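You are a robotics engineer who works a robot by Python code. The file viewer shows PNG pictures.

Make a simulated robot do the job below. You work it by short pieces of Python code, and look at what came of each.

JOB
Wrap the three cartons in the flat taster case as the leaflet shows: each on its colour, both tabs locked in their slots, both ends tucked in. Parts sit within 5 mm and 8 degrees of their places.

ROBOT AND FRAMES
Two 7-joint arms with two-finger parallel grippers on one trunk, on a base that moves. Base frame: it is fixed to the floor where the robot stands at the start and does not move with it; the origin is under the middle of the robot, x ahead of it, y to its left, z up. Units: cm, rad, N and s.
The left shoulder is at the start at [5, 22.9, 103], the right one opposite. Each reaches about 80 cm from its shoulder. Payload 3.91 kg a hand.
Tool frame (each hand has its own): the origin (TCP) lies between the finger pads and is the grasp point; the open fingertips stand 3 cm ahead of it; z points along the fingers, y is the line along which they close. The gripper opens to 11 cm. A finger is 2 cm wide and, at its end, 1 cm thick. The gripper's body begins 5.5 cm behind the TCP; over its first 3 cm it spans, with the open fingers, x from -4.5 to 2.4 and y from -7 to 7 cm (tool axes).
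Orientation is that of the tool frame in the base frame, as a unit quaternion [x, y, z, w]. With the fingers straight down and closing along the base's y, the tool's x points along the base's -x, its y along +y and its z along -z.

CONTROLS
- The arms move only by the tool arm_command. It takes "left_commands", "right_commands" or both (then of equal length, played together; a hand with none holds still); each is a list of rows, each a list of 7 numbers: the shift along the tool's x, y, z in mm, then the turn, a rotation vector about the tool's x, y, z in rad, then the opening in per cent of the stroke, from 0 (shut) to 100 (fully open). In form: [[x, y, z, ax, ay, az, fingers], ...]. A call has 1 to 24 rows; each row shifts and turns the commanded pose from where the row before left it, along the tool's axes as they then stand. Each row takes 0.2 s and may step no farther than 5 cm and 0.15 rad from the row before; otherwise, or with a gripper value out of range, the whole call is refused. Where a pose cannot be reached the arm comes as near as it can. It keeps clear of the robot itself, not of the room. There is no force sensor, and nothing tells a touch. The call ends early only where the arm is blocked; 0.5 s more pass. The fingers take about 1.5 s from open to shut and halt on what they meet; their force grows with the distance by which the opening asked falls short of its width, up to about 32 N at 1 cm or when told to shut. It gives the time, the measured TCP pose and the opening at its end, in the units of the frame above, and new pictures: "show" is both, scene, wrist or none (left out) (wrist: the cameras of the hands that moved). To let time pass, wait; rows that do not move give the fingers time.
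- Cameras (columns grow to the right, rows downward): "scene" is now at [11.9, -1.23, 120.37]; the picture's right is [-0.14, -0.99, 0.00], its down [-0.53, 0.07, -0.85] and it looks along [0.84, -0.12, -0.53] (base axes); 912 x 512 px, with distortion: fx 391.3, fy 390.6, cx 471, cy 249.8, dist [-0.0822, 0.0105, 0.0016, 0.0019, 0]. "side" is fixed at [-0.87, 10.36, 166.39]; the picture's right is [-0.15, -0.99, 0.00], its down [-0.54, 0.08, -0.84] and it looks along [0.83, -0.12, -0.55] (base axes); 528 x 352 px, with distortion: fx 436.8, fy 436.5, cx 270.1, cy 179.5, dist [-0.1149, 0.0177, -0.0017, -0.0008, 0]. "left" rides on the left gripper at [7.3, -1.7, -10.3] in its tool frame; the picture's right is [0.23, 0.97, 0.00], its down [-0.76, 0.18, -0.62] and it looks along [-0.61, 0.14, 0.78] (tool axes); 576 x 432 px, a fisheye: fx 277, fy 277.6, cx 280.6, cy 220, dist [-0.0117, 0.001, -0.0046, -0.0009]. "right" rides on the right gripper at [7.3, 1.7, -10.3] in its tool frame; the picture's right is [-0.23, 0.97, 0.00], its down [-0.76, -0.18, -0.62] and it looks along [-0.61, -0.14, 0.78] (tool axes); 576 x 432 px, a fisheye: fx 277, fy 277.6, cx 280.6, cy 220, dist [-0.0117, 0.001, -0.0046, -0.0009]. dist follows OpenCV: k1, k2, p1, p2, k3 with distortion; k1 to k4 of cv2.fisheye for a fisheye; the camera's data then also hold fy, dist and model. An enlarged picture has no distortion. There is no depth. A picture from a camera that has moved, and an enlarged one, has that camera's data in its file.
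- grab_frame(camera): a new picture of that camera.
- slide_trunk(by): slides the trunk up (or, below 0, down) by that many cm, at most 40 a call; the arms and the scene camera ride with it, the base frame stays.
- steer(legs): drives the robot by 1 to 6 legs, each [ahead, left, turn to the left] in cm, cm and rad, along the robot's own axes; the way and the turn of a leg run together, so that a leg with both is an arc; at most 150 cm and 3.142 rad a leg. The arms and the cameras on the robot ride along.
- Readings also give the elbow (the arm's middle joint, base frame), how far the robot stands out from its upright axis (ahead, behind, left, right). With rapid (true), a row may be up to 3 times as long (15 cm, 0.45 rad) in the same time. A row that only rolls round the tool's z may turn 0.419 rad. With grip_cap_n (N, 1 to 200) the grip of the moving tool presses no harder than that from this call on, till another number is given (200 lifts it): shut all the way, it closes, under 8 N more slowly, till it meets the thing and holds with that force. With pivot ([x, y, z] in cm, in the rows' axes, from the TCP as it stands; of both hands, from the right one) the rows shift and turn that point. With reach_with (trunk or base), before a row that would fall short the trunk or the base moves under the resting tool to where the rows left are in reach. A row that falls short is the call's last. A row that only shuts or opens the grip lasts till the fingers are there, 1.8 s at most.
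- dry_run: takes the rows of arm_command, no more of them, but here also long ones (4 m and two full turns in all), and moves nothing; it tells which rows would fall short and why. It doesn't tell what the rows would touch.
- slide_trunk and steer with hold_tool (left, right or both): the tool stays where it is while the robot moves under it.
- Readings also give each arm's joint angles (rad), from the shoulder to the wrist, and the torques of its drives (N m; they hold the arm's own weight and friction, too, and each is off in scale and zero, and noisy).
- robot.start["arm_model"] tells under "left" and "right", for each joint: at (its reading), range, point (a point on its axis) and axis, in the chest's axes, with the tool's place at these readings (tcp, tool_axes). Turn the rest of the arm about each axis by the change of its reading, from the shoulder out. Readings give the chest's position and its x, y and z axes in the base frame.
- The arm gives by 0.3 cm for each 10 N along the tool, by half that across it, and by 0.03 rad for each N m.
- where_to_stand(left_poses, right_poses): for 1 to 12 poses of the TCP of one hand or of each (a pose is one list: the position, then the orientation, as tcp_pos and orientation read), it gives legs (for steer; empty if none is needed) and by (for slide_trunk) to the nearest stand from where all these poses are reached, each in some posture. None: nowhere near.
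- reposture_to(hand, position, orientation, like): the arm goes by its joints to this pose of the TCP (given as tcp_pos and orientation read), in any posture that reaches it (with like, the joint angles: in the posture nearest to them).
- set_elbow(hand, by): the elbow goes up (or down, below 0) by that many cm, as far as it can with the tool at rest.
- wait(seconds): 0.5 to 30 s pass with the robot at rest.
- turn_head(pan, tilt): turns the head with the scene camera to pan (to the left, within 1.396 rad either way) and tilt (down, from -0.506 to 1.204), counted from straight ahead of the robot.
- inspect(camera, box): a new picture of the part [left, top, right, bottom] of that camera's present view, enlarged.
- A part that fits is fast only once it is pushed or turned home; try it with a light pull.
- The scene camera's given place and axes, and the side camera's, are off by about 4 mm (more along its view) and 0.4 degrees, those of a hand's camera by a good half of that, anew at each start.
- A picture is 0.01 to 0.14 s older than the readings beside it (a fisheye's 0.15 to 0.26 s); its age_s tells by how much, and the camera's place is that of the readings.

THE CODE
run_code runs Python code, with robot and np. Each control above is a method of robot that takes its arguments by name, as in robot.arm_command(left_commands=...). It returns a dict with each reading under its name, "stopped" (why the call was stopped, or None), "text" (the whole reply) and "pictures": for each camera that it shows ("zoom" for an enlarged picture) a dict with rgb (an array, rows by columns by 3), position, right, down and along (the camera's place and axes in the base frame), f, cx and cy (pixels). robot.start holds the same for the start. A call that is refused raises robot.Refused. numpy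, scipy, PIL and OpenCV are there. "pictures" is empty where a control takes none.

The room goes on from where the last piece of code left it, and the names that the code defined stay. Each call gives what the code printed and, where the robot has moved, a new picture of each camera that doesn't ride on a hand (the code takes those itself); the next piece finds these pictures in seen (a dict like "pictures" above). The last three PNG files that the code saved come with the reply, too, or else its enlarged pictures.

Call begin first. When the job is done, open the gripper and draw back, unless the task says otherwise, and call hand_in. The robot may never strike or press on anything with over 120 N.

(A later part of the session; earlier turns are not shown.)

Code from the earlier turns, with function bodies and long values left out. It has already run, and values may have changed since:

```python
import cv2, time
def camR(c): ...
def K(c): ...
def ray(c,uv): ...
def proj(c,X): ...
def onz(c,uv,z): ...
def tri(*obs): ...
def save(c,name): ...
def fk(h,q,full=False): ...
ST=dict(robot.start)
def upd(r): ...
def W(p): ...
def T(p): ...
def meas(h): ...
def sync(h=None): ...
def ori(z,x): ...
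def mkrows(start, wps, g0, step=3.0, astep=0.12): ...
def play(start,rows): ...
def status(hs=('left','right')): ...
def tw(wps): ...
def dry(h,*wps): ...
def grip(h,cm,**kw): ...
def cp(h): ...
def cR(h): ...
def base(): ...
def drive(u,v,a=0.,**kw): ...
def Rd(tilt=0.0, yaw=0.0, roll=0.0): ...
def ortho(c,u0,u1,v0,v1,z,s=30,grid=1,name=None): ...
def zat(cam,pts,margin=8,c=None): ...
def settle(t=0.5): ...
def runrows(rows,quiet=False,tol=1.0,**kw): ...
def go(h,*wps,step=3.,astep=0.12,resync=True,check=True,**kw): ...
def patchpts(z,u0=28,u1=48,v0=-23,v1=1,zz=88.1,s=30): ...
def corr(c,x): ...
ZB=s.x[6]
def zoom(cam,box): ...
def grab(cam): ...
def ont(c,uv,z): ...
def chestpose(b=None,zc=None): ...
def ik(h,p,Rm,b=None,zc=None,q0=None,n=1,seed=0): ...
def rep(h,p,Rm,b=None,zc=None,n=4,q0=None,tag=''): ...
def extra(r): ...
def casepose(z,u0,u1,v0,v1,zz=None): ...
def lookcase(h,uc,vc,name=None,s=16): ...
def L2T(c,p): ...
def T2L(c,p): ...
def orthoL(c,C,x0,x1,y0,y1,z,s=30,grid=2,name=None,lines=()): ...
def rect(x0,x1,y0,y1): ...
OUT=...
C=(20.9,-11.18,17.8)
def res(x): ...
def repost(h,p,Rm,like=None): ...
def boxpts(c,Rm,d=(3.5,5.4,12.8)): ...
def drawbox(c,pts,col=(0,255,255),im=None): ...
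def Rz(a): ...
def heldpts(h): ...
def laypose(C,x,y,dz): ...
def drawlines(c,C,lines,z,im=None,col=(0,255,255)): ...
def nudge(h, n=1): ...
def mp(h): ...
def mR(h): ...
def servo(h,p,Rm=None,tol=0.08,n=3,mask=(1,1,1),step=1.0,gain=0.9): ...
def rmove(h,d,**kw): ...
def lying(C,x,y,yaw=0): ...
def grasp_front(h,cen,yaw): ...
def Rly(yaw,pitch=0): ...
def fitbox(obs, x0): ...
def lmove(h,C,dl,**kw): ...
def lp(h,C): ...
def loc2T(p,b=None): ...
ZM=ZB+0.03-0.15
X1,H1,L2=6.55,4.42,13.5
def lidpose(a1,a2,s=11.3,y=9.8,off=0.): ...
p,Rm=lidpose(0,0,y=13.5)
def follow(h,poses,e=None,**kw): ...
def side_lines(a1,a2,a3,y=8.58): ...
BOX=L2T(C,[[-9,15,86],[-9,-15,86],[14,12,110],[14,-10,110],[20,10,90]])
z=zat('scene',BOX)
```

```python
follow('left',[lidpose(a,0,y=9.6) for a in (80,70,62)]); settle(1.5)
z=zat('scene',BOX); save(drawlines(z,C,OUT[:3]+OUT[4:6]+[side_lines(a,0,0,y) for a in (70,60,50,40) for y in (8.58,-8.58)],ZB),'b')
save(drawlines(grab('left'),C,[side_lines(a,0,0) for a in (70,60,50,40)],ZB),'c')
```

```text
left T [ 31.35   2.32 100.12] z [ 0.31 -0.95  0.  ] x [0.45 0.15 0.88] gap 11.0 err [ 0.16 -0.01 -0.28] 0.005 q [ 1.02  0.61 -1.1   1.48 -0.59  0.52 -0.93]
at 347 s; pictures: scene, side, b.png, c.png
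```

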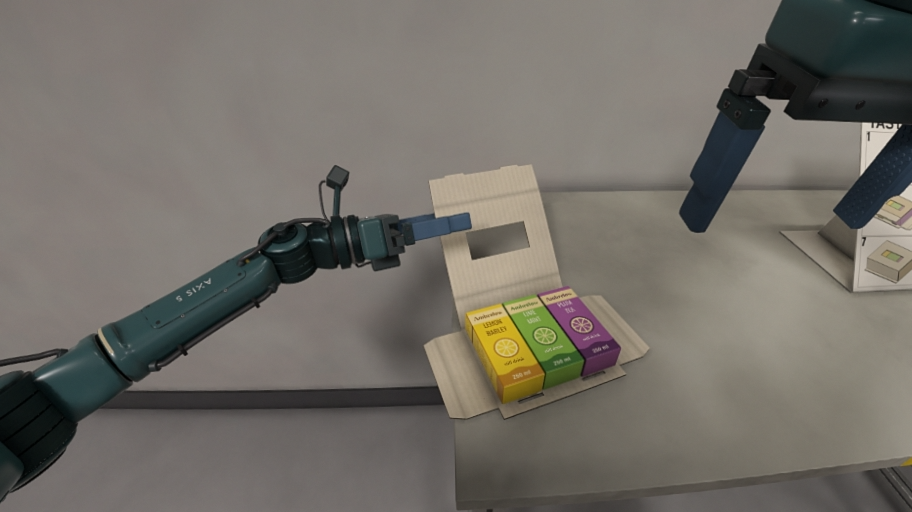

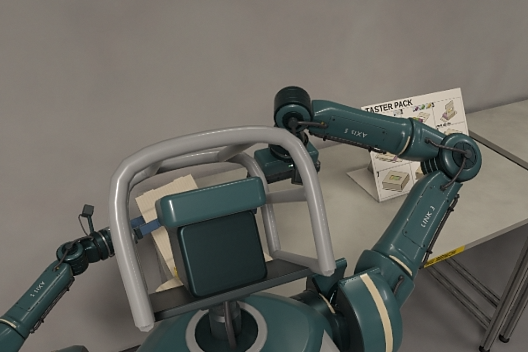

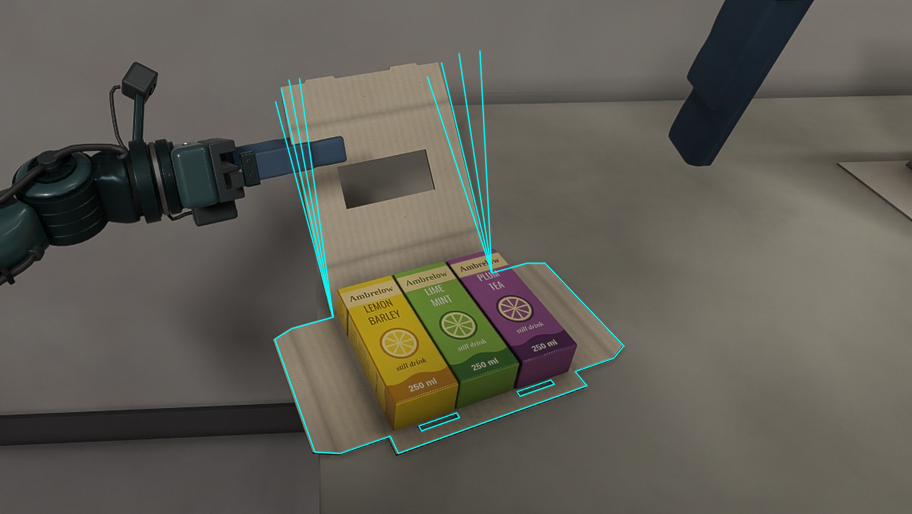

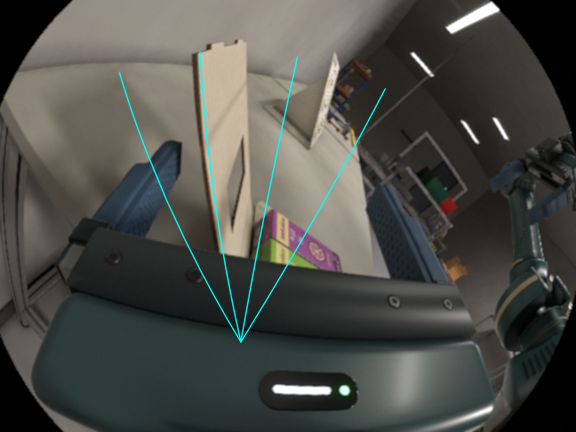

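```python
path=[(50,0),(90,0),(90,30),(90,60),(90,84)]
for b in ([-25.6,0,0],[-33,-2,0],[-33,-8,0],[-33,-10,0.15],[-30,-14,0.1]):
    q=ST['left_joint angles']; out=[]
    for a in path:
        e,m,q,pts=ik('left',*lidpose(*a),b,111,q0=q); out.append([e,m,q[5],pts[3][2]])
    print(b,np.array(out).T.round(2).tolist())
    rep('right',L2T(C,[-8,0,90.5]),Rd(0,C[2],0),b,111,n=1,q0=ST['right_joint angles'])
```

```text
[-25.6, 0, 0] [[0.0, 0.0, 0.0, 0.0, 0.0], [0.96, 0.68, 0.49, 0.42, 0.46], [0.62, 0.34, 0.19, 0.13, 0.31], [97.35, 97.48, 97.02, 93.97, 87.45]]
 right err 0.00 mar 0.47 [ 1.67  0.72 -1.74  2.05 -1.55  1.45 -2.14] elbow [  4. -42. 113.] wrist [ 13. -14. 110.]
[-33, -2, 0] [[0.0, 0.0, 0.0, 0.0, 0.0], [0.77, 0.98, 0.78, 0.68, 0.48], [0.9, 0.57, 0.51, 0.57, 0.71], [99.68, 97.01, 93.39, 87.91, 83.88]]
 right err 0.00 mar 0.56 [ 1.66  0.57 -1.73  1.72 -1.51  1.45 -2.31] elbow [ -1. -40. 113.] wrist [ 13. -14. 110.]
[-33, -8, 0] [[0.0, 0.0, 0.0, 0.0, 0.0], [0.76, 1.01, 0.77, 0.66, 0.42], [1.01, 0.69, 0.66, 0.79, 0.93], [100.09, 97.1, 92.61, 86.28, 82.9]]
 right err 0.00 mar 0.57 [ 1.67  0.39 -1.74  1.63 -1.49  1.43 -2.23] elbow [  1. -41. 113.] wrist [ 13. -14. 110.]
[-33, -10, 0.15] [[0.2, 0.0, 0.0, 0.0, 0.0], [0.1, 0.9, 0.91, 0.79, 0.37], [1.34, 0.8, 0.77, 0.88, 1.0], [104.55, 97.92, 92.77, 86.67, 83.54]]
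 right err 0.00 mar 0.57 [ 1.67  0.55 -1.74  1.75 -1.51  1.44 -2.11] elbow [  5. -42. 113.] wrist [ 13. -14. 110.]
[-30, -14, 0.1] [[0.0, 0.0, 0.0, 0.0, 0.0], [0.74, 1.01, 0.77, 0.65, 0.39], [1.12, 0.81, 0.8, 0.96, 1.1], [100.43, 97.23, 92.19, 85.56, 82.53]]
 right err 0.00 mar 0.59 [ 1.68  0.37 -1.75  1.73 -1.49  1.42 -2.01] elbow [  7. -43. 114.] wrist [ 13. -14. 110.]
at 347 s; pictures: none, as the robot has not moved
```

```python
p_before=mp('left'); drive(-32,-4,base()[2],hold_tool='left'); settle(); sync(); print(mp('left')-p_before)
follow('left',[lidpose(a,0,y=9.9) for a in (56,50)]); servo('left',*lidpose(50,0,y=9.9),tol=0.15,n=1)
grip('left',0.55); settle()
follow('left',[lidpose(a,0,y=9.9) for a in (60,70,80,90)]); servo('left',*lidpose(90,0,y=9.9),tol=0.15,n=1); settle()
z=zat('scene',BOX); save(drawlines(z,C,OUT[:3]+OUT[4:6]+[side_lines(90,0,0),side_lines(90,0,0,-8.58)],ZB),'a')
```

```text
base [-32.07  -4.89   0.01] chest [-31.96  -4.25 111.49]
[-0.04 -0.16 -0.05]
left T [33.6   3.4  98.32] z [ 0.31 -0.95  0.  ] x [0.61 0.2  0.77] gap 11.0 err [-0.13  0.06  0.05] 0.005 q [ 1.11  0.44 -1.04  0.91 -0.5   0.9  -0.9 ]
left servo err [ 0.02 -0.06 -0.17]
left T [33.75  3.31 98.1 ] z [ 0.31 -0.95 -0.  ] x [0.61 0.2  0.77] gap 0.91 err [-0.1   0.03 -0.12] 0.003 q [ 1.12  0.43 -1.05  0.89 -0.5   0.91 -0.9 ]
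left T [ 24.2    0.03 102.3 ] z [ 0.31 -0.95 -0.  ] x [ 0. -0.  1.] gap 0.66 err [-0.02 -0.19  0.23] 0.006 q [ 0.98  0.65 -0.98  1.54 -0.74  0.57 -1.26]
left servo err [-0.12  0.09  0.01]
at 361 s; pictures: scene, side, a.png
```

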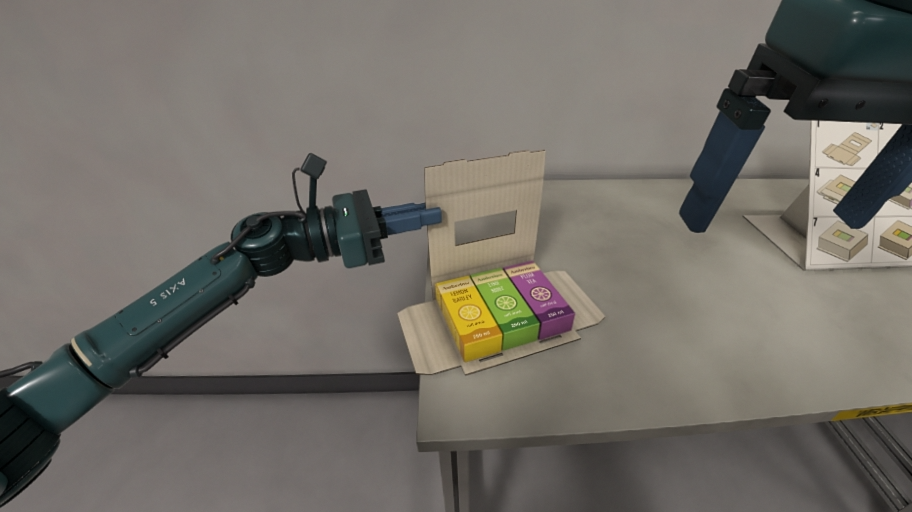

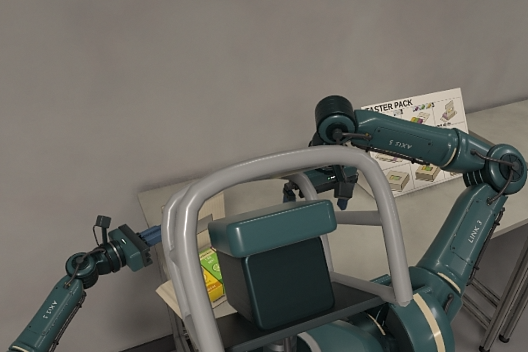

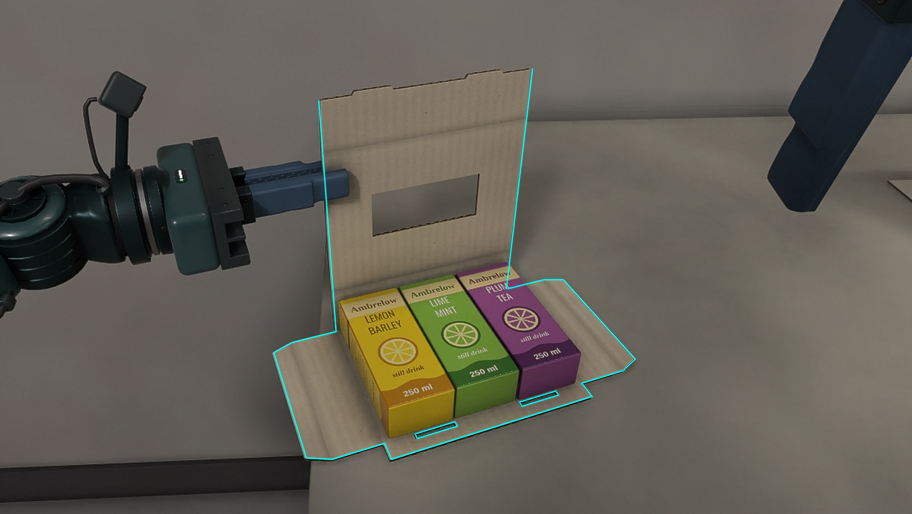

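```python
def lidlead(a1,a2,lead,**k):
    p,Rm=lidpose(a1,a2,**k); return p,lidpose(a1,a2+lead,**k)[1]
print(ST['left_finger_gap'])
follow('left',[lidlead(90,0,9,y=9.9)]+[lidlead(90,a,9,y=9.9) for a in (8,16,25)],step=0.6); settle()
def show(a1,a2,a3,name='a',box=None):
    z=zat('scene',BOX if box is None else box); im=None
    for y in (5.42,0,-5.48): im=drawbox(z,lying(C,-0.2,y),(255,255,0),im) if y==5.42 else im
    save(drawlines(z,C,OUT[:3]+OUT[4:6]+[side_lines(a1,a2,a3),side_lines(a1,a2,a3,-8.58)],ZB,im),name); return z
show(90,25,0); save(drawlines(grab('left'),C,[side_lines(90,25,0)],ZB),'b'); print(ST['left_joint torques'])
```

```text
0.66
left T [ 19.77  -1.14 100.56] z [ 0.31 -0.95 -0.  ] x [-0.53 -0.18  0.83] gap 0.71 err [ 0.06  0.01 -0.11] 0.009 q [ 0.84  0.69 -0.92  1.74 -0.91  0.49 -1.74]
[12.59, 2.55, 5.87, 4.24, 0.51, -0.17, -0.03]
at 364 s; pictures: scene, side, a.png, b.png
```

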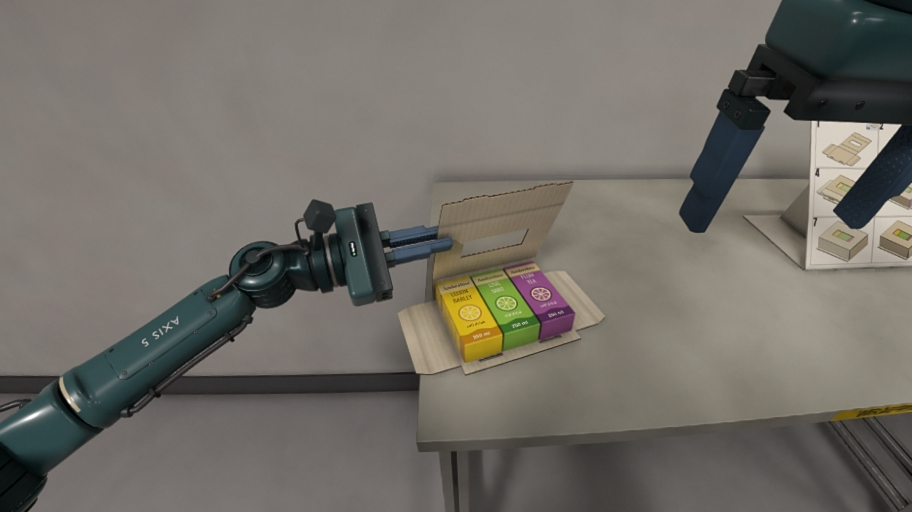

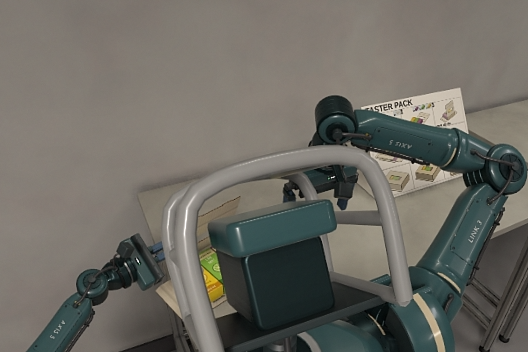

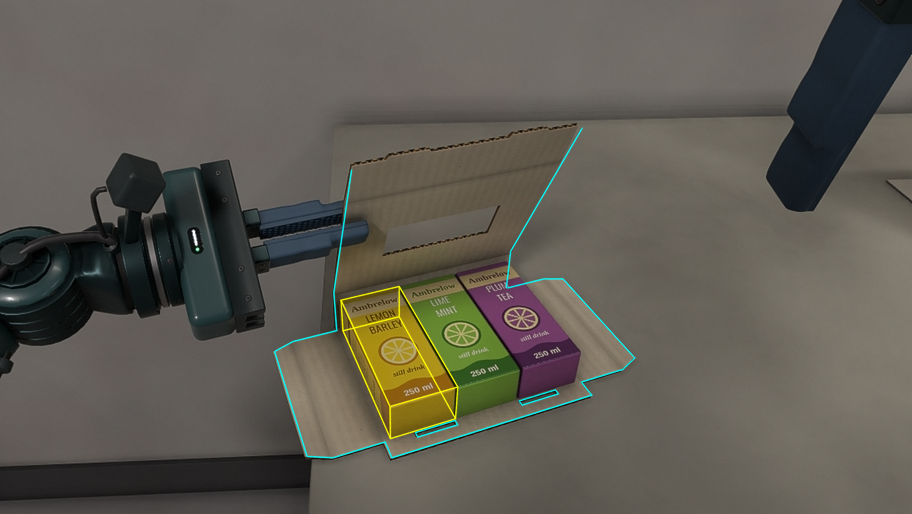

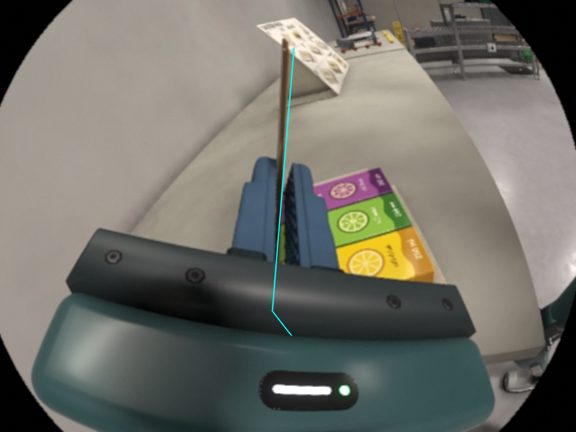

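```python
follow('left',[lidlead(90,a,9,y=9.9) for a in (35,45,55,65)],step=0.6); servo('left',*lidlead(90,65,9,y=9.9),tol=0.12,n=1); print(T(ST['left_elbow']))
follow('left',[lidlead(90,a,8,y=10.0) for a in (72,78)],step=0.5); servo('left',*lidlead(90,78,8,y=10.0),tol=0.12,n=1); settle(); print(T(ST['left_elbow']))
BOX2=L2T(C,[[-12,20,84],[-12,-15,86],[8,15,95],[8,-15,95]])
show(90,78,0,box=BOX2); save(drawlines(grab('left'),C,[side_lines(90,78,0)],ZB),'b')
```

```text
left T [14.3  -2.9  95.61] z [ 0.31 -0.95  0.  ] x [-0.91 -0.3   0.28] gap 0.53 err [ 0.   -0.01  0.08] 0.01 q [ 0.57  0.65 -0.81  1.88 -1.14  0.46 -2.38]
left servo err [-0.03  0.04  0.02]
[-12.41  36.27  90.78]
left T [13.55 -3.16 93.2 ] z [ 0.31 -0.95 -0.  ] x [-0.95 -0.31  0.07] gap 0.58 err [-0.02 -0.09  0.28] 0.008 q [ 0.47  0.61 -0.76  1.87 -1.17  0.49 -2.65]
left servo err [-0.03  0.01 -0.14]
[-13.98  35.44  88.59]
at 372 s; pictures: scene, side, a.png, b.png
```

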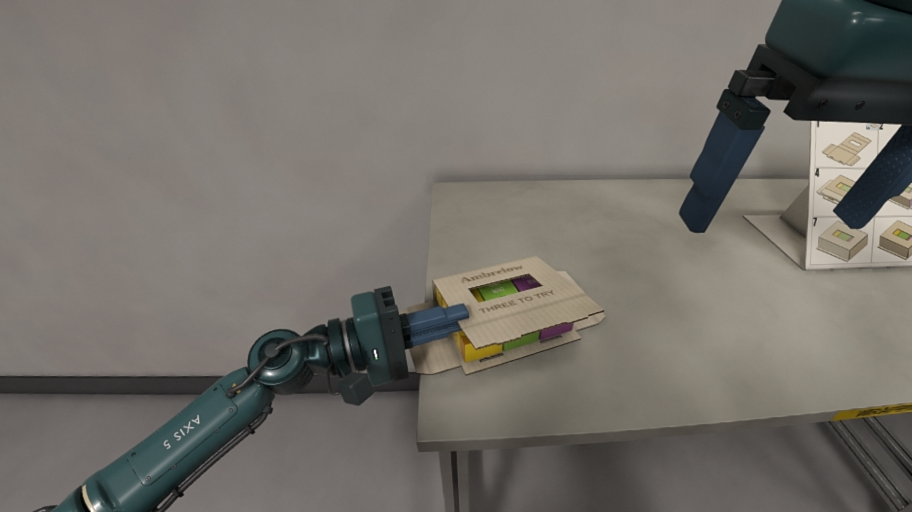

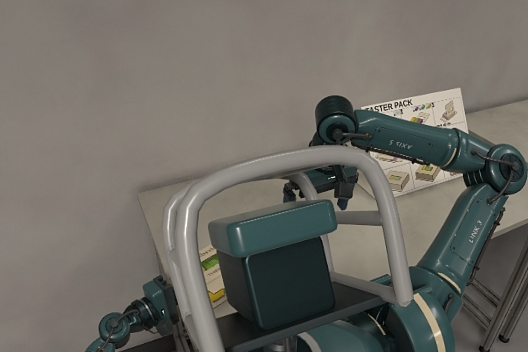

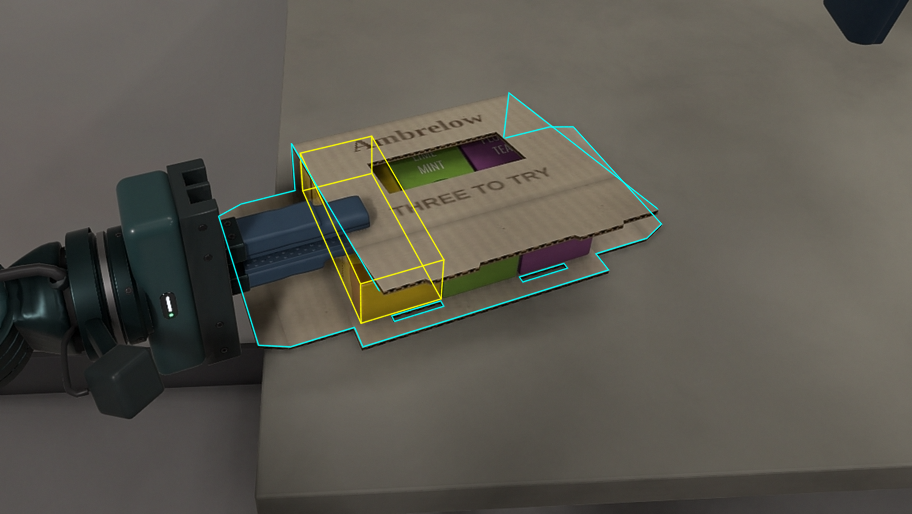

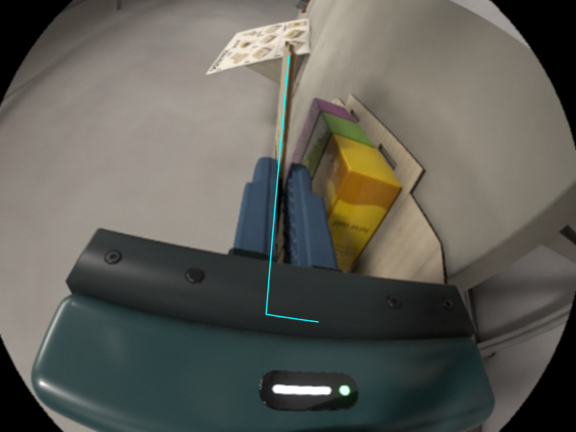

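```python
follow('left',[lidlead(90,83,6,y=10.0)],step=0.4); servo('left',*lidlead(90,83,6,y=10.0),tol=0.1,n=1)
def orthoS(c,C,y,x0,x1,z0,z1,s=50,name=None,lines=(),axis='x',flip=False):
    # vertical plane; axis='x': plane y=const, abscissa x ; axis='y': plane x=const, abscissa y
    a=x0+(np.arange(int((x1-x0)*s))+.5)/s; zs=z1-(np.arange(int((z1-z0)*s))+.5)/s
    if flip: a=a[::-1]
    Z,A=np.meshgrid(zs,a,indexing='ij'); k=np.full(A.size,y)
    X=np.c_[A.ravel(),k,Z.ravel()] if axis=='x' else np.c_[k,A.ravel(),Z.ravel()]
    uv=proj(c,W(L2T(C,X))).reshape(*A.shape,2).astype(np.float32)
    im=cv2.remap(np.ascontiguousarray(c['rgb']),uv[...,0],uv[...,1],cv2.INTER_CUBIC); raw=im.copy()
    px=lambda v:((x1-v) if flip else (v-x0))*s-.5
    for pl in lines:
        pl=np.array(pl,float); q=np.c_[px(pl[:,0]),(z1-pl[:,-1])*s-.5]
        cv2.polylines(im,[np.round(q*16).astype(np.int32)],False,(0,255,255),1,cv2.LINE_AA,4)
    for zz in np.arange(np.ceil(z0),z1):
        yy=int(round((z1-zz)*s-.5)); cv2.line(im,(0,yy),(8,yy),(255,0,0),1); cv2.putText(im,'%g'%zz,(9,yy+4),0,.38,(255,255,0),1)
    for v in np.arange(np.ceil(x0),x1):
        xx=int(round(px(v))); cv2.line(im,(xx,0),(xx,8),(255,0,0),1); cv2.putText(im,'%g'%v,(xx-7,20),0,.38,(255,255,0),1)
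    if name: save(im,name)
    return raw
sync('right')
go('right',(L2T(C,[-4,-22,108]),Rd(20,C[2]+20,0)))
print(rep('right',L2T(C,[0,-18,92]),Rd(35,C[2]+90,0),n=1,q0=ST['right_joint angles']))
dry('right',(L2T(C,[0,-20,100]),Rd(35,C[2]+90,0)))
```

```text
left T [13.32 -3.11 91.96] z [ 0.31 -0.95 -0.  ] x [-0.95 -0.31  0.02] gap 0.58 err [-0.11 -0.06  0.05] 0.002 q [ 0.43  0.59 -0.74  1.84 -1.16  0.52 -2.76]
left servo err [ 0.06 -0.04  0.05]
Traceback (most recent call last):
  File "code73", line 22, in <module>
    go('right',(L2T(C,[-4,-22,108]),Rd(20,C[2]+20,0)))
    ~~^^^^^^^^^^^^^^^^^^^^^^^^^^^^^^^^^^^^^^^^^^^^^^^^
  File "code18", line 33, in go
    if 'every row is in reach' not in t: raise RuntimeError('dry: '+t)
                                         ^^^^^^^^^^^^^^^^^^^^^^^^^^^^^
RuntimeError: dry: right hand would fall short: row 1 (row 1: joint 7 at its end (1 is at the shoulder); short by 4.4 cm and 0.105 rad; another posture of the arm reaches the last pose; with reach_with the robot looks for a place from which the rows are in reach)
at 374 s; pictures: scene, side
```

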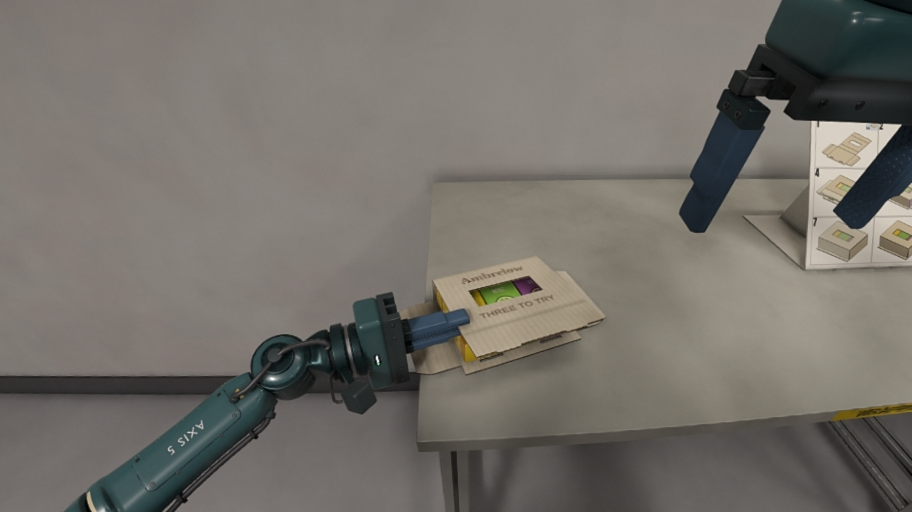

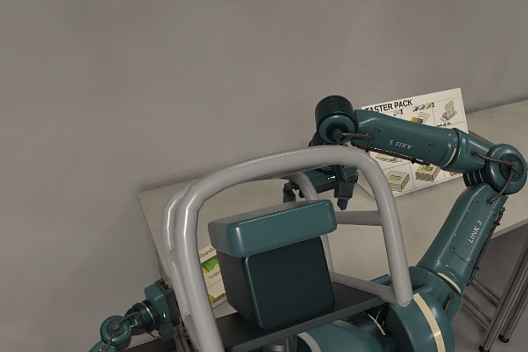

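```python
pl=mp('left')
q=rep('right',[6,-36,112],Rd(20,30,0),n=1,q0=[2.1,0.7,-1.7,1.9,1.8,-1.5,0.5])
repost('right',[6,-36,112],Rd(20,30,0),q); print(mp('left')-pl)
go('right',(L2T(C,[0,-21,102]),Rd(35,C[2]+90,0)),(L2T(C,[0,-19,91.5]),None),step=2); settle(); print(mp('left')-pl)
c=grab('right'); save(c,'a')
z=zat('right',L2T(C,[[-12,-8.6,85.5],[8,-8.6,85.5],[-12,-8.6,93],[8,-8.6,93]]),c=c); orthoS(z,C,-8.58,-12,8,85,94,s=48,name='b',lines=[side_lines(90,83,0)],flip=False); print(T2L(C,T(c['position'])))
```

```text
right err 0.00 mar 0.30 [ 1.99  1.34 -1.37  2.06  1.87 -1.71  0.28] elbow [-19. -57. 115.] wrist [  0. -39. 130.]
right T [  5.97 -36.05 112.13] z [ 0.3   0.17 -0.94] x [-0.82 -0.47 -0.34] gap 10.98 err [0. 0. 0.] 0.0 q [ 2.07  1.36 -1.47  2.06  1.87 -1.69  0.26]
[ 0.03  0.01 -0.02]
right T [ 26.75 -29.17  91.21] z [-0.18  0.54 -0.82] x [ 0.25 -0.78 -0.57] gap 10.98 err [ 0.04  0.1  -0.29] 0.004 q [ 1.43  0.56 -1.44  0.7   2.05 -1.63 -1.74]
[ 0.03  0.01 -0.03]
[ -1.41 -30.78  95.45]
at 384 s; pictures: scene, side, a.png, b.png
```

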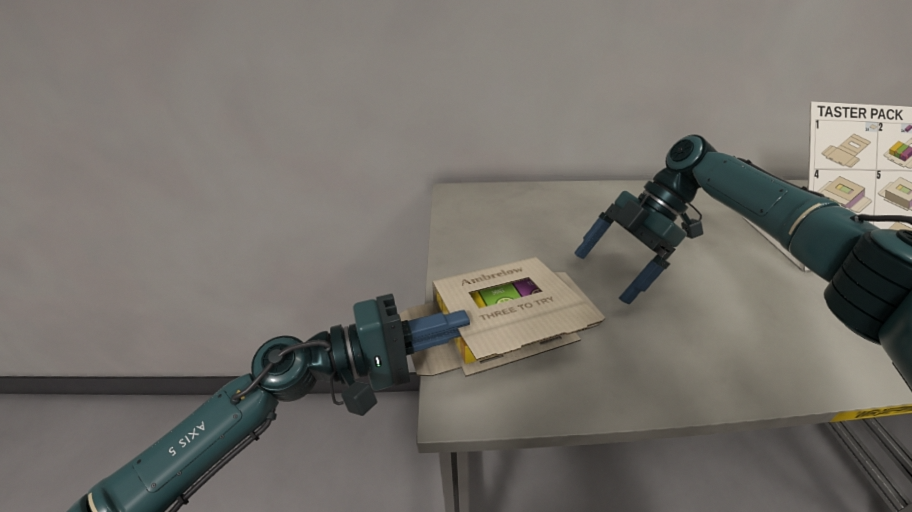

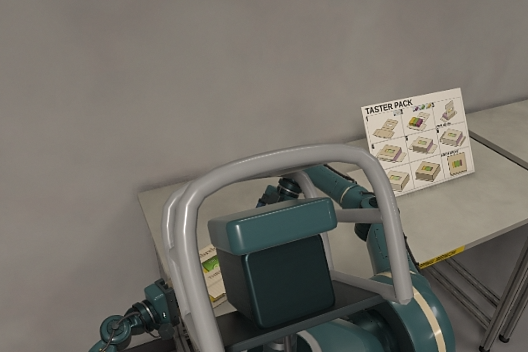

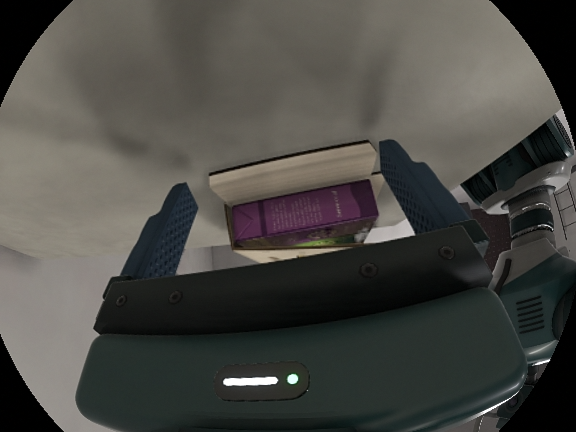

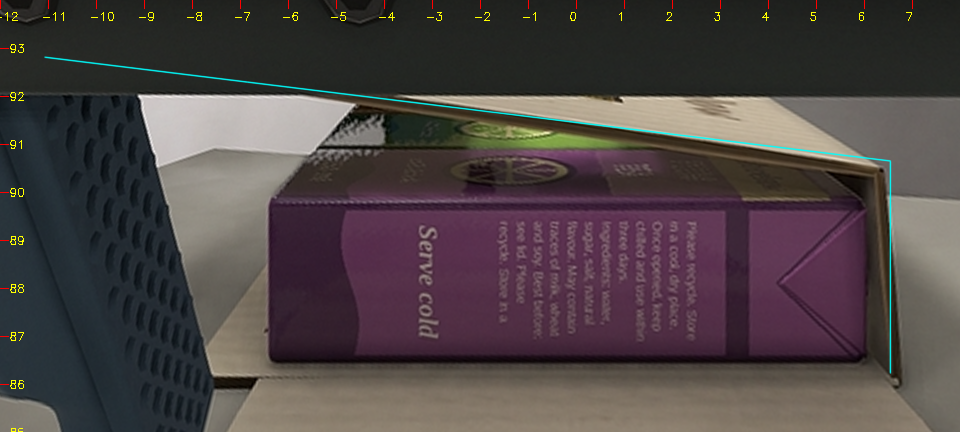

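```python
def wallpose(x3,z3,B,s,tilt=0.,y=0.,gap=0.):
    b=np.radians(B); d=np.array([np.cos(b),0,np.sin(b)]); no=np.array([np.sin(b),0,-np.cos(b)])
    Rl=Rd(tilt,0,0); zt=Rl[:,2]; xf=-Rl[:,0]
    cen=np.array([x3,y,z3])+d*s+no*(0.15+0.4+gap)
    return L2T(C,cen-zt*2.6-xf*0.6),Rz(C[2])@Rl
go('right',(L2T(C,[-2,-18,103]),Rd(20,C[2]+70,0),22),(L2T(C,[-9,-6,104]),Rd(0,C[2]+10,0)),(L2T(C,[-10,0,99]),Rd(0,C[2],0)),step=2.5); servo('right',L2T(C,[-10,0,99]),Rd(0,C[2],0),tol=0.15,n=1); settle()
zl=zat('left',L2T(C,[[-13,8.6,85.5],[-3,8.6,85.5],[-13,8.6,95],[-3,8.6,95],[-10,0,97]])); orthoS(zl,C,8.58,-13,-2,85,96,s=60,name='a',lines=[side_lines(93,80,0)],flip=True)
z=zat('right',L2T(C,[[-12,9,92],[-12,-9,92],[-3,9,92],[-3,-9,92]])); orthoL(z,C,-13,0,-10,10,92.6,s=40,name='b',grid=1); print(T2L(C,T(zl['position'])))
```

```text
right T [ 11.24 -14.36  99.07] z [ 0. -0. -1.] x [-0.95 -0.3  -0.  ] gap 2.47 err [-0.13 -0.12  0.07] 0.005 q [ 1.9   0.56 -1.75  1.81  1.83 -1.5   0.92]
right servo err [0.07 0.04 0.09]
[-11.77  20.36  93.72]
at 389 s; pictures: scene, side, a.png, b.png
```

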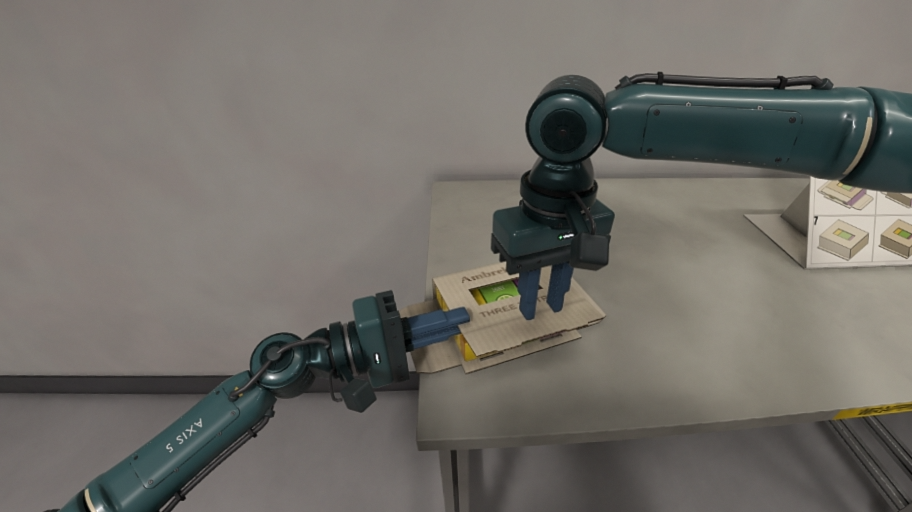

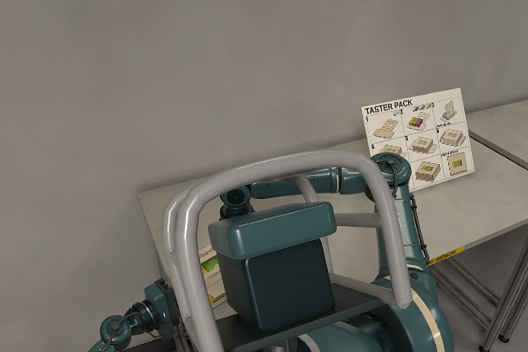

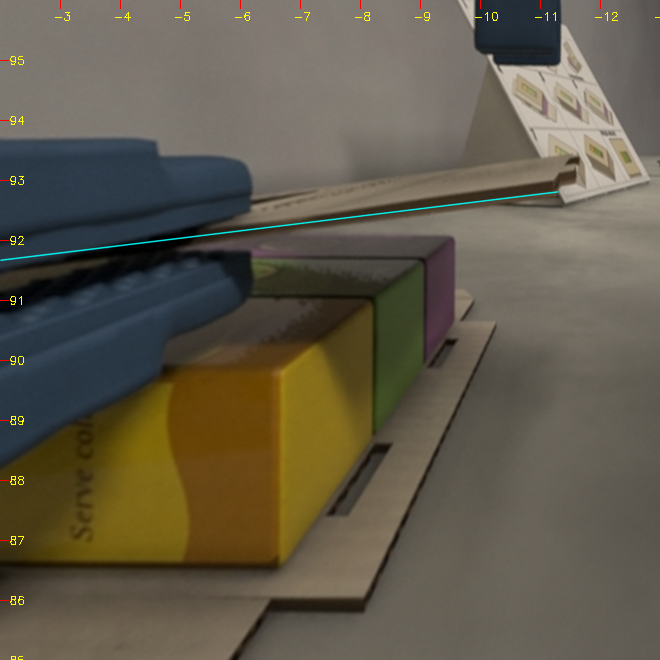

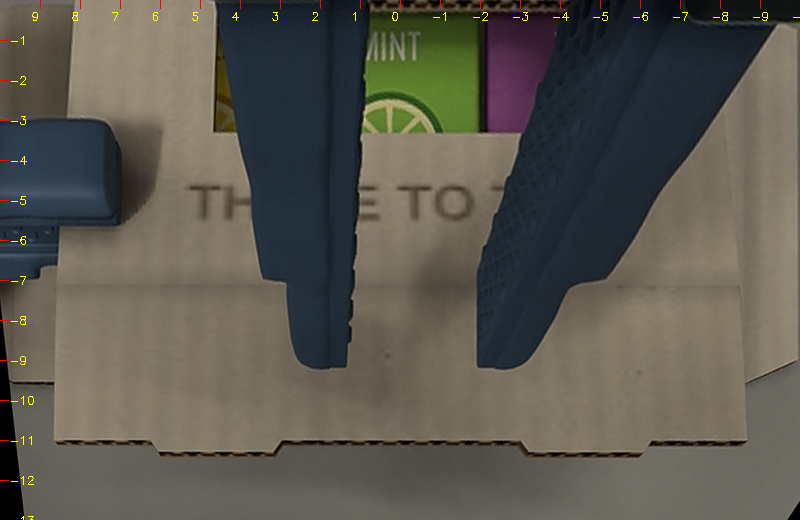

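```python
x3,z3=-7.1,92.25
def sideview(name='a',lines=(),x0=-12,x1=-3,z0=85,z1=94,s=70):
    zl=zat('left',L2T(C,[[x0,8.6,z0],[x1,8.6,z0],[x0,8.6,z1],[x1,8.6,z1]]),margin=4); orthoS(zl,C,8.58,x0,x1,z0,z1,s=s,name=name,lines=lines,flip=True); return zl
follow('right',[wallpose(x3,z3,175,2.4,gap=0.5)],step=1)
follow('right',[wallpose(x3,z3,B,s) for B,s in ((180,2.4),(192,2.6),(204,2.8),(216,3.0),(228,3.0))],step=0.3); settle()
sideview(); z=zat('scene',BOX2); save(drawlines(z,C,OUT[:3]+OUT[4:6],ZB),'b'); status(['left'])
```

```text
right T [ 11.43 -14.09  96.  ] z [ 0.  0. -1.] x [-0.95 -0.31 -0.  ] gap 2.47 err [-0.01  0.06  0.08] 0.002 q [ 1.84  0.55 -1.78  1.82  1.77 -1.45  0.93]
right T [ 11.23 -14.16  93.65] z [ 0.    0.01 -1.  ] x [-0.95 -0.31 -0.01] gap 2.47 err [-0.05  0.18  0.74] 0.009 q [ 1.79  0.56 -1.81  1.84  1.72 -1.4   0.94]
left T [13.42 -3.16 91.79] z [ 0.3  -0.95 -0.01] x [-0.95 -0.3   0.02] gap 0.76 err [-0.09 -0.13 -0.17] 0.014 q [ 0.45  0.59 -0.75  1.84 -1.16  0.52 -2.75]
at 394 s; pictures: scene, side, a.png, b.png
```

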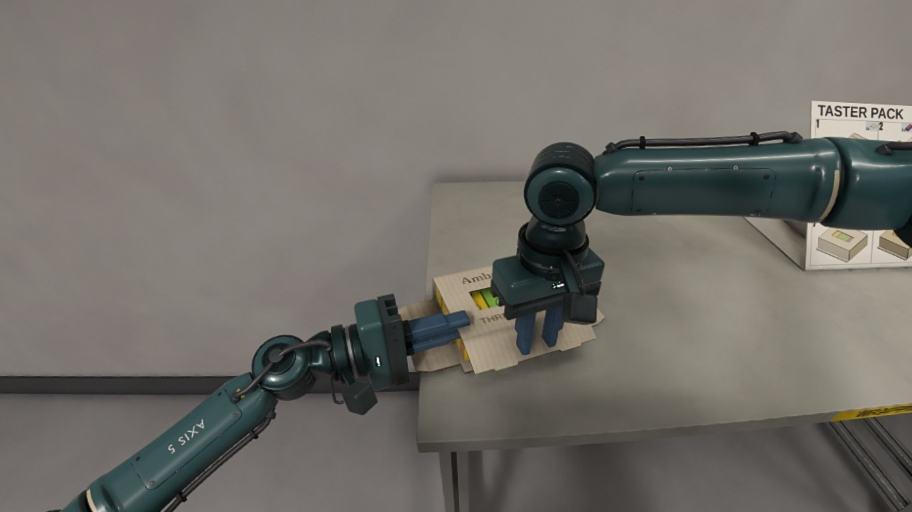

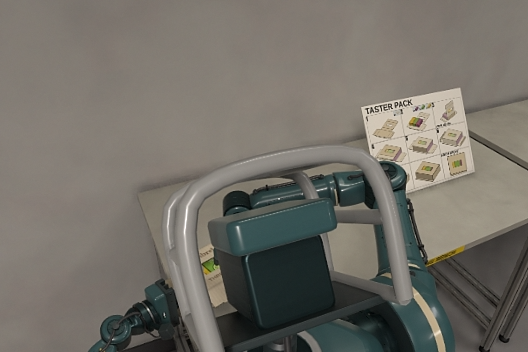

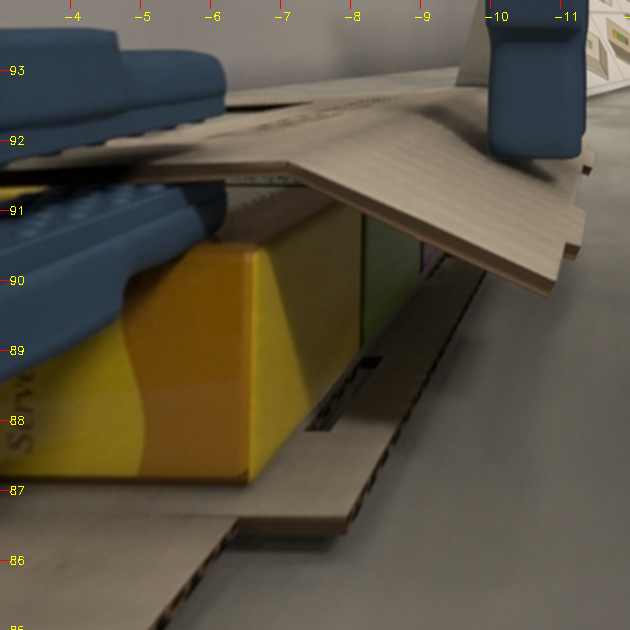

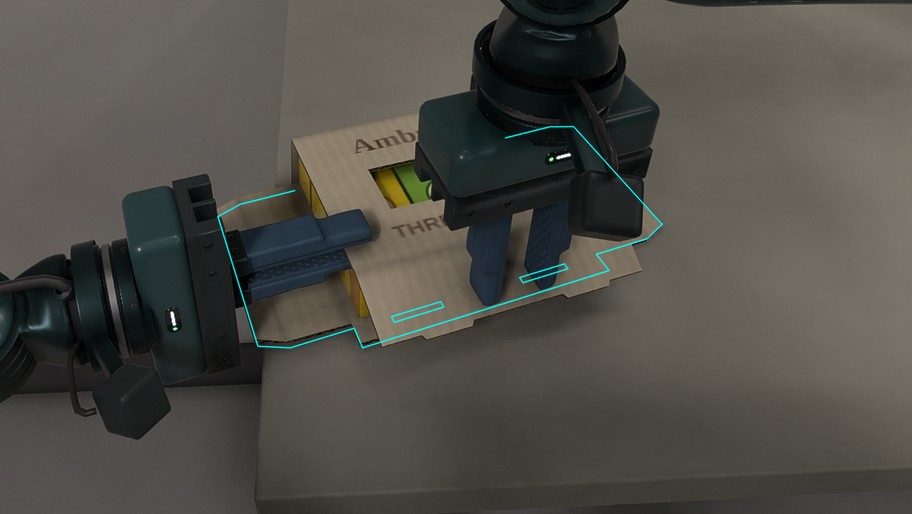

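```python
def tq(h,n=4):
    out=[]
    for i in range(n): settle(); out.append(ST[h+'_joint torques'])
    return np.mean(out,0)
def wrench(h,dt):
    pos,Rt,pts,axs=fk(h,ST[h+'_joint angles'],True); tip=pos+Rt[:,2]*3
    J=np.cross(axs,tip-pts)/100; F=np.linalg.lstsq(J,dt,rcond=None)[0]
    return Rz(-C[2])@chestpose()[1]@F
t1=tq('right'); tl1=ST['left_joint torques']; print(lp('right',C),t1,tl1)
rmove('right',[0,0,-0.0]); 
lmove('right',C,[-0.3,0,1.2],step=0.3); t2=tq('right',2); print(lp('right',C),t2,ST['left_joint torques']); sideview('a')
lmove('right',C,[0,0,2.0],step=0.3); t3=tq('right',2); print(lp('right',C),t3,ST['left_joint torques']); sideview('b')
print(wrench('right',t1-t3),wrench('right',t2-t3)); status(['left'])
```

```text
[-10.19   0.1   93.69] [ 7.18 -0.36  3.59 -0.25 -0.35 -0.17 -0.08] [15.16, 0.94, 9.51, 9.61, 1.71, -1.47, -0.15]
right T [ 11.17 -14.2   93.69] z [ 0.    0.01 -1.  ] x [-0.95 -0.31 -0.01] gap 2.44 err [-0.12  0.13  0.78] 0.01 q [ 1.79  0.56 -1.81  1.84  1.72 -1.4   0.94]
right T [ 11.02 -14.4   94.45] z [ 0.    0.01 -1.  ] x [-0.95 -0.31 -0.01] gap 2.51 err [0.03 0.03 0.34] 0.007 q [ 1.8   0.57 -1.8   1.85  1.73 -1.41  0.94]
[-10.38  -0.06  94.44] [ 9.45  0.37  4.88 -0.51 -0.4  -0.57 -0.05] [12.73, 1.65, 7.15, 7.44, 1.1, -0.95, -0.1]
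right T [ 10.99 -14.35  96.3 ] z [ 0.  0. -1.] x [-0.95 -0.31 -0.  ] gap 2.44 err [-0.01  0.08  0.19] 0.003 q [ 1.83  0.56 -1.77  1.84  1.77 -1.45  0.94]
[-10.4   0.   96.3] [10.61  0.06  6.16 -0.72 -0.08  0.01 -0.09] [9.9, 3.33, 4.73, 5.21, 0.47, -0.35, -0.02]
[ 0.43  0.06 -9.01] [-0.8  -1.62 -2.91]
left T [13.53 -3.18 92.05] z [ 0.31 -0.95 -0.  ] x [-0.95 -0.31  0.02] gap 0.55 err [ 0.03 -0.15  0.09] 0.003 q [ 0.44  0.59 -0.74  1.84 -1.15  0.52 -2.77]
at 402 s; pictures: scene, side, a.png, b.png
```

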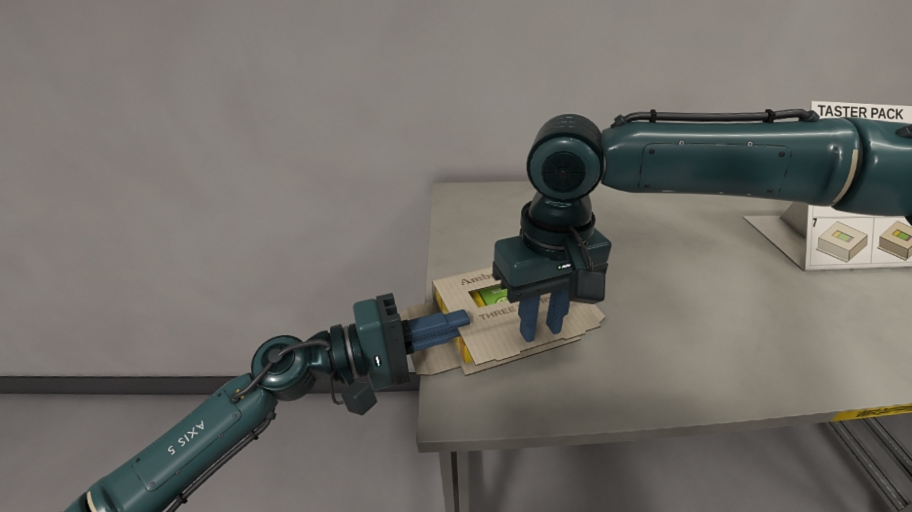

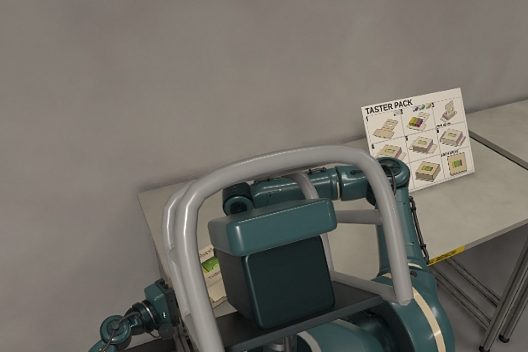

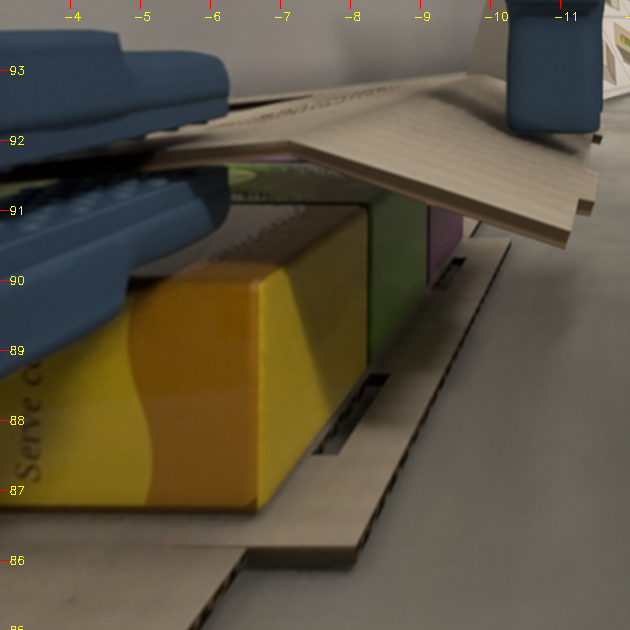

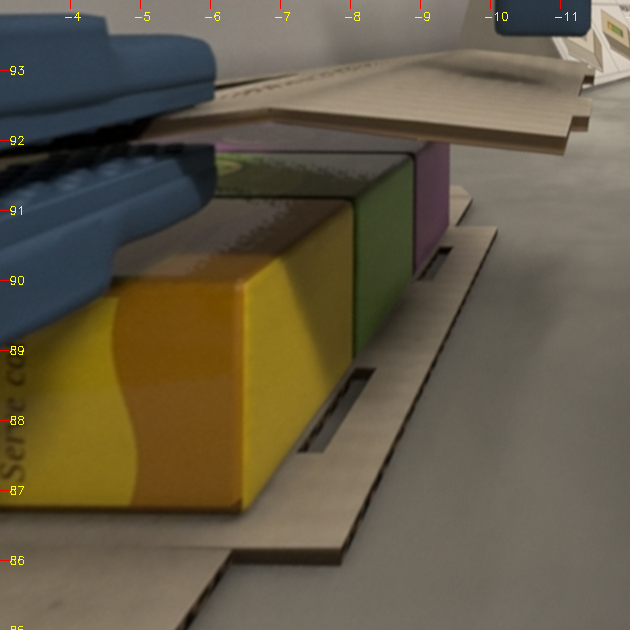

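```python
ZB=86.27; TB=0.26; ZM=ZB-TB/2; ZT=86.0
pf=mp('left').copy(); Rf=lidpose(90,82.5)[1]
go('left',(cp('left'),Rf),resync=False,check=False,astep=0.04); grip('left',0,grip_cap_n=25); settle(); status(['left'])
TAU=31.
def cornerpose(Q,g,tau=None,y=3.4):
    # Q: (x,z) of the near finger's inner tip edge; g: opening
    tau=TAU if tau is None else tau
    Rl=Rd(tau,0,-90); t=Rl[:,2]; c=-Rl[:,1]
    return L2T(C,np.array([Q[0],y,Q[1]])+c*g/2-t*3),Rz(C[2])@Rl
def tips(h='right'):
    p=T2L(C,mp(h)); Rl=Rz(-C[2])@mR(h); g=ST[h+'_finger_gap']
    return p+Rl[:,2]*3+Rl[:,1]*g/2, p+Rl[:,2]*3-Rl[:,1]*g/2
rmove('right',[0,0,5],step=2)
p,Rm=cornerpose((-10.2,95),7.0)
go('right',(p+[0,0,3],Rm,7/11*100),(p,Rm),resync=False,step=2); servo('right',p,Rm,tol=0.12,n=2); settle()
print(tips()); sideview('a',x0=-13,x1=-1,z1=97,s=55); save(grab('right'),'b')
```

```text
left T [13.56 -3.17 92.05] z [ 0.31 -0.95  0.  ] x [-0.94 -0.31  0.13] gap 0.55 err [ 0.06 -0.14  0.09] 0.005 q [ 0.45  0.6  -0.76  1.84 -1.13  0.51 -2.67]
left T [13.56 -3.17 92.06] z [ 0.31 -0.95  0.  ] x [-0.94 -0.31  0.14] gap 0.21 err [ 0.06 -0.14  0.1 ] 0.007 q [ 0.45  0.6  -0.76  1.84 -1.13  0.51 -2.66]
left T [13.56 -3.17 92.06] z [ 0.31 -0.95  0.  ] x [-0.94 -0.31  0.14] gap 0.21 err [ 0.06 -0.14  0.1 ] 0.007 q [ 0.45  0.6  -0.76  1.84 -1.13  0.51 -2.66]
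right T [ 10.94 -14.49 101.42] z [ 0.  0. -1.] x [-0.95 -0.31 -0.  ] gap 2.44 err [-0.06 -0.06  0.31] 0.003 q [ 1.93  0.56 -1.73  1.81  1.87 -1.54  0.91]
right T [ 11.58 -10.35  99.44] z [ 0.49  0.16 -0.85] x [ 0.31 -0.95  0.  ] gap 6.94 err [0.05 0.26 0.07] 0.006 q [ 1.9   0.6  -1.77  2.15  1.26 -1.25 -0.24]
right servo err [ 0.02 -0.08  0.16]
(array([-10.21,   3.3 ,  95.18]), array([-4.24,  3.32, 98.72]))
at 410 s; pictures: scene, side, a.png, b.png
```

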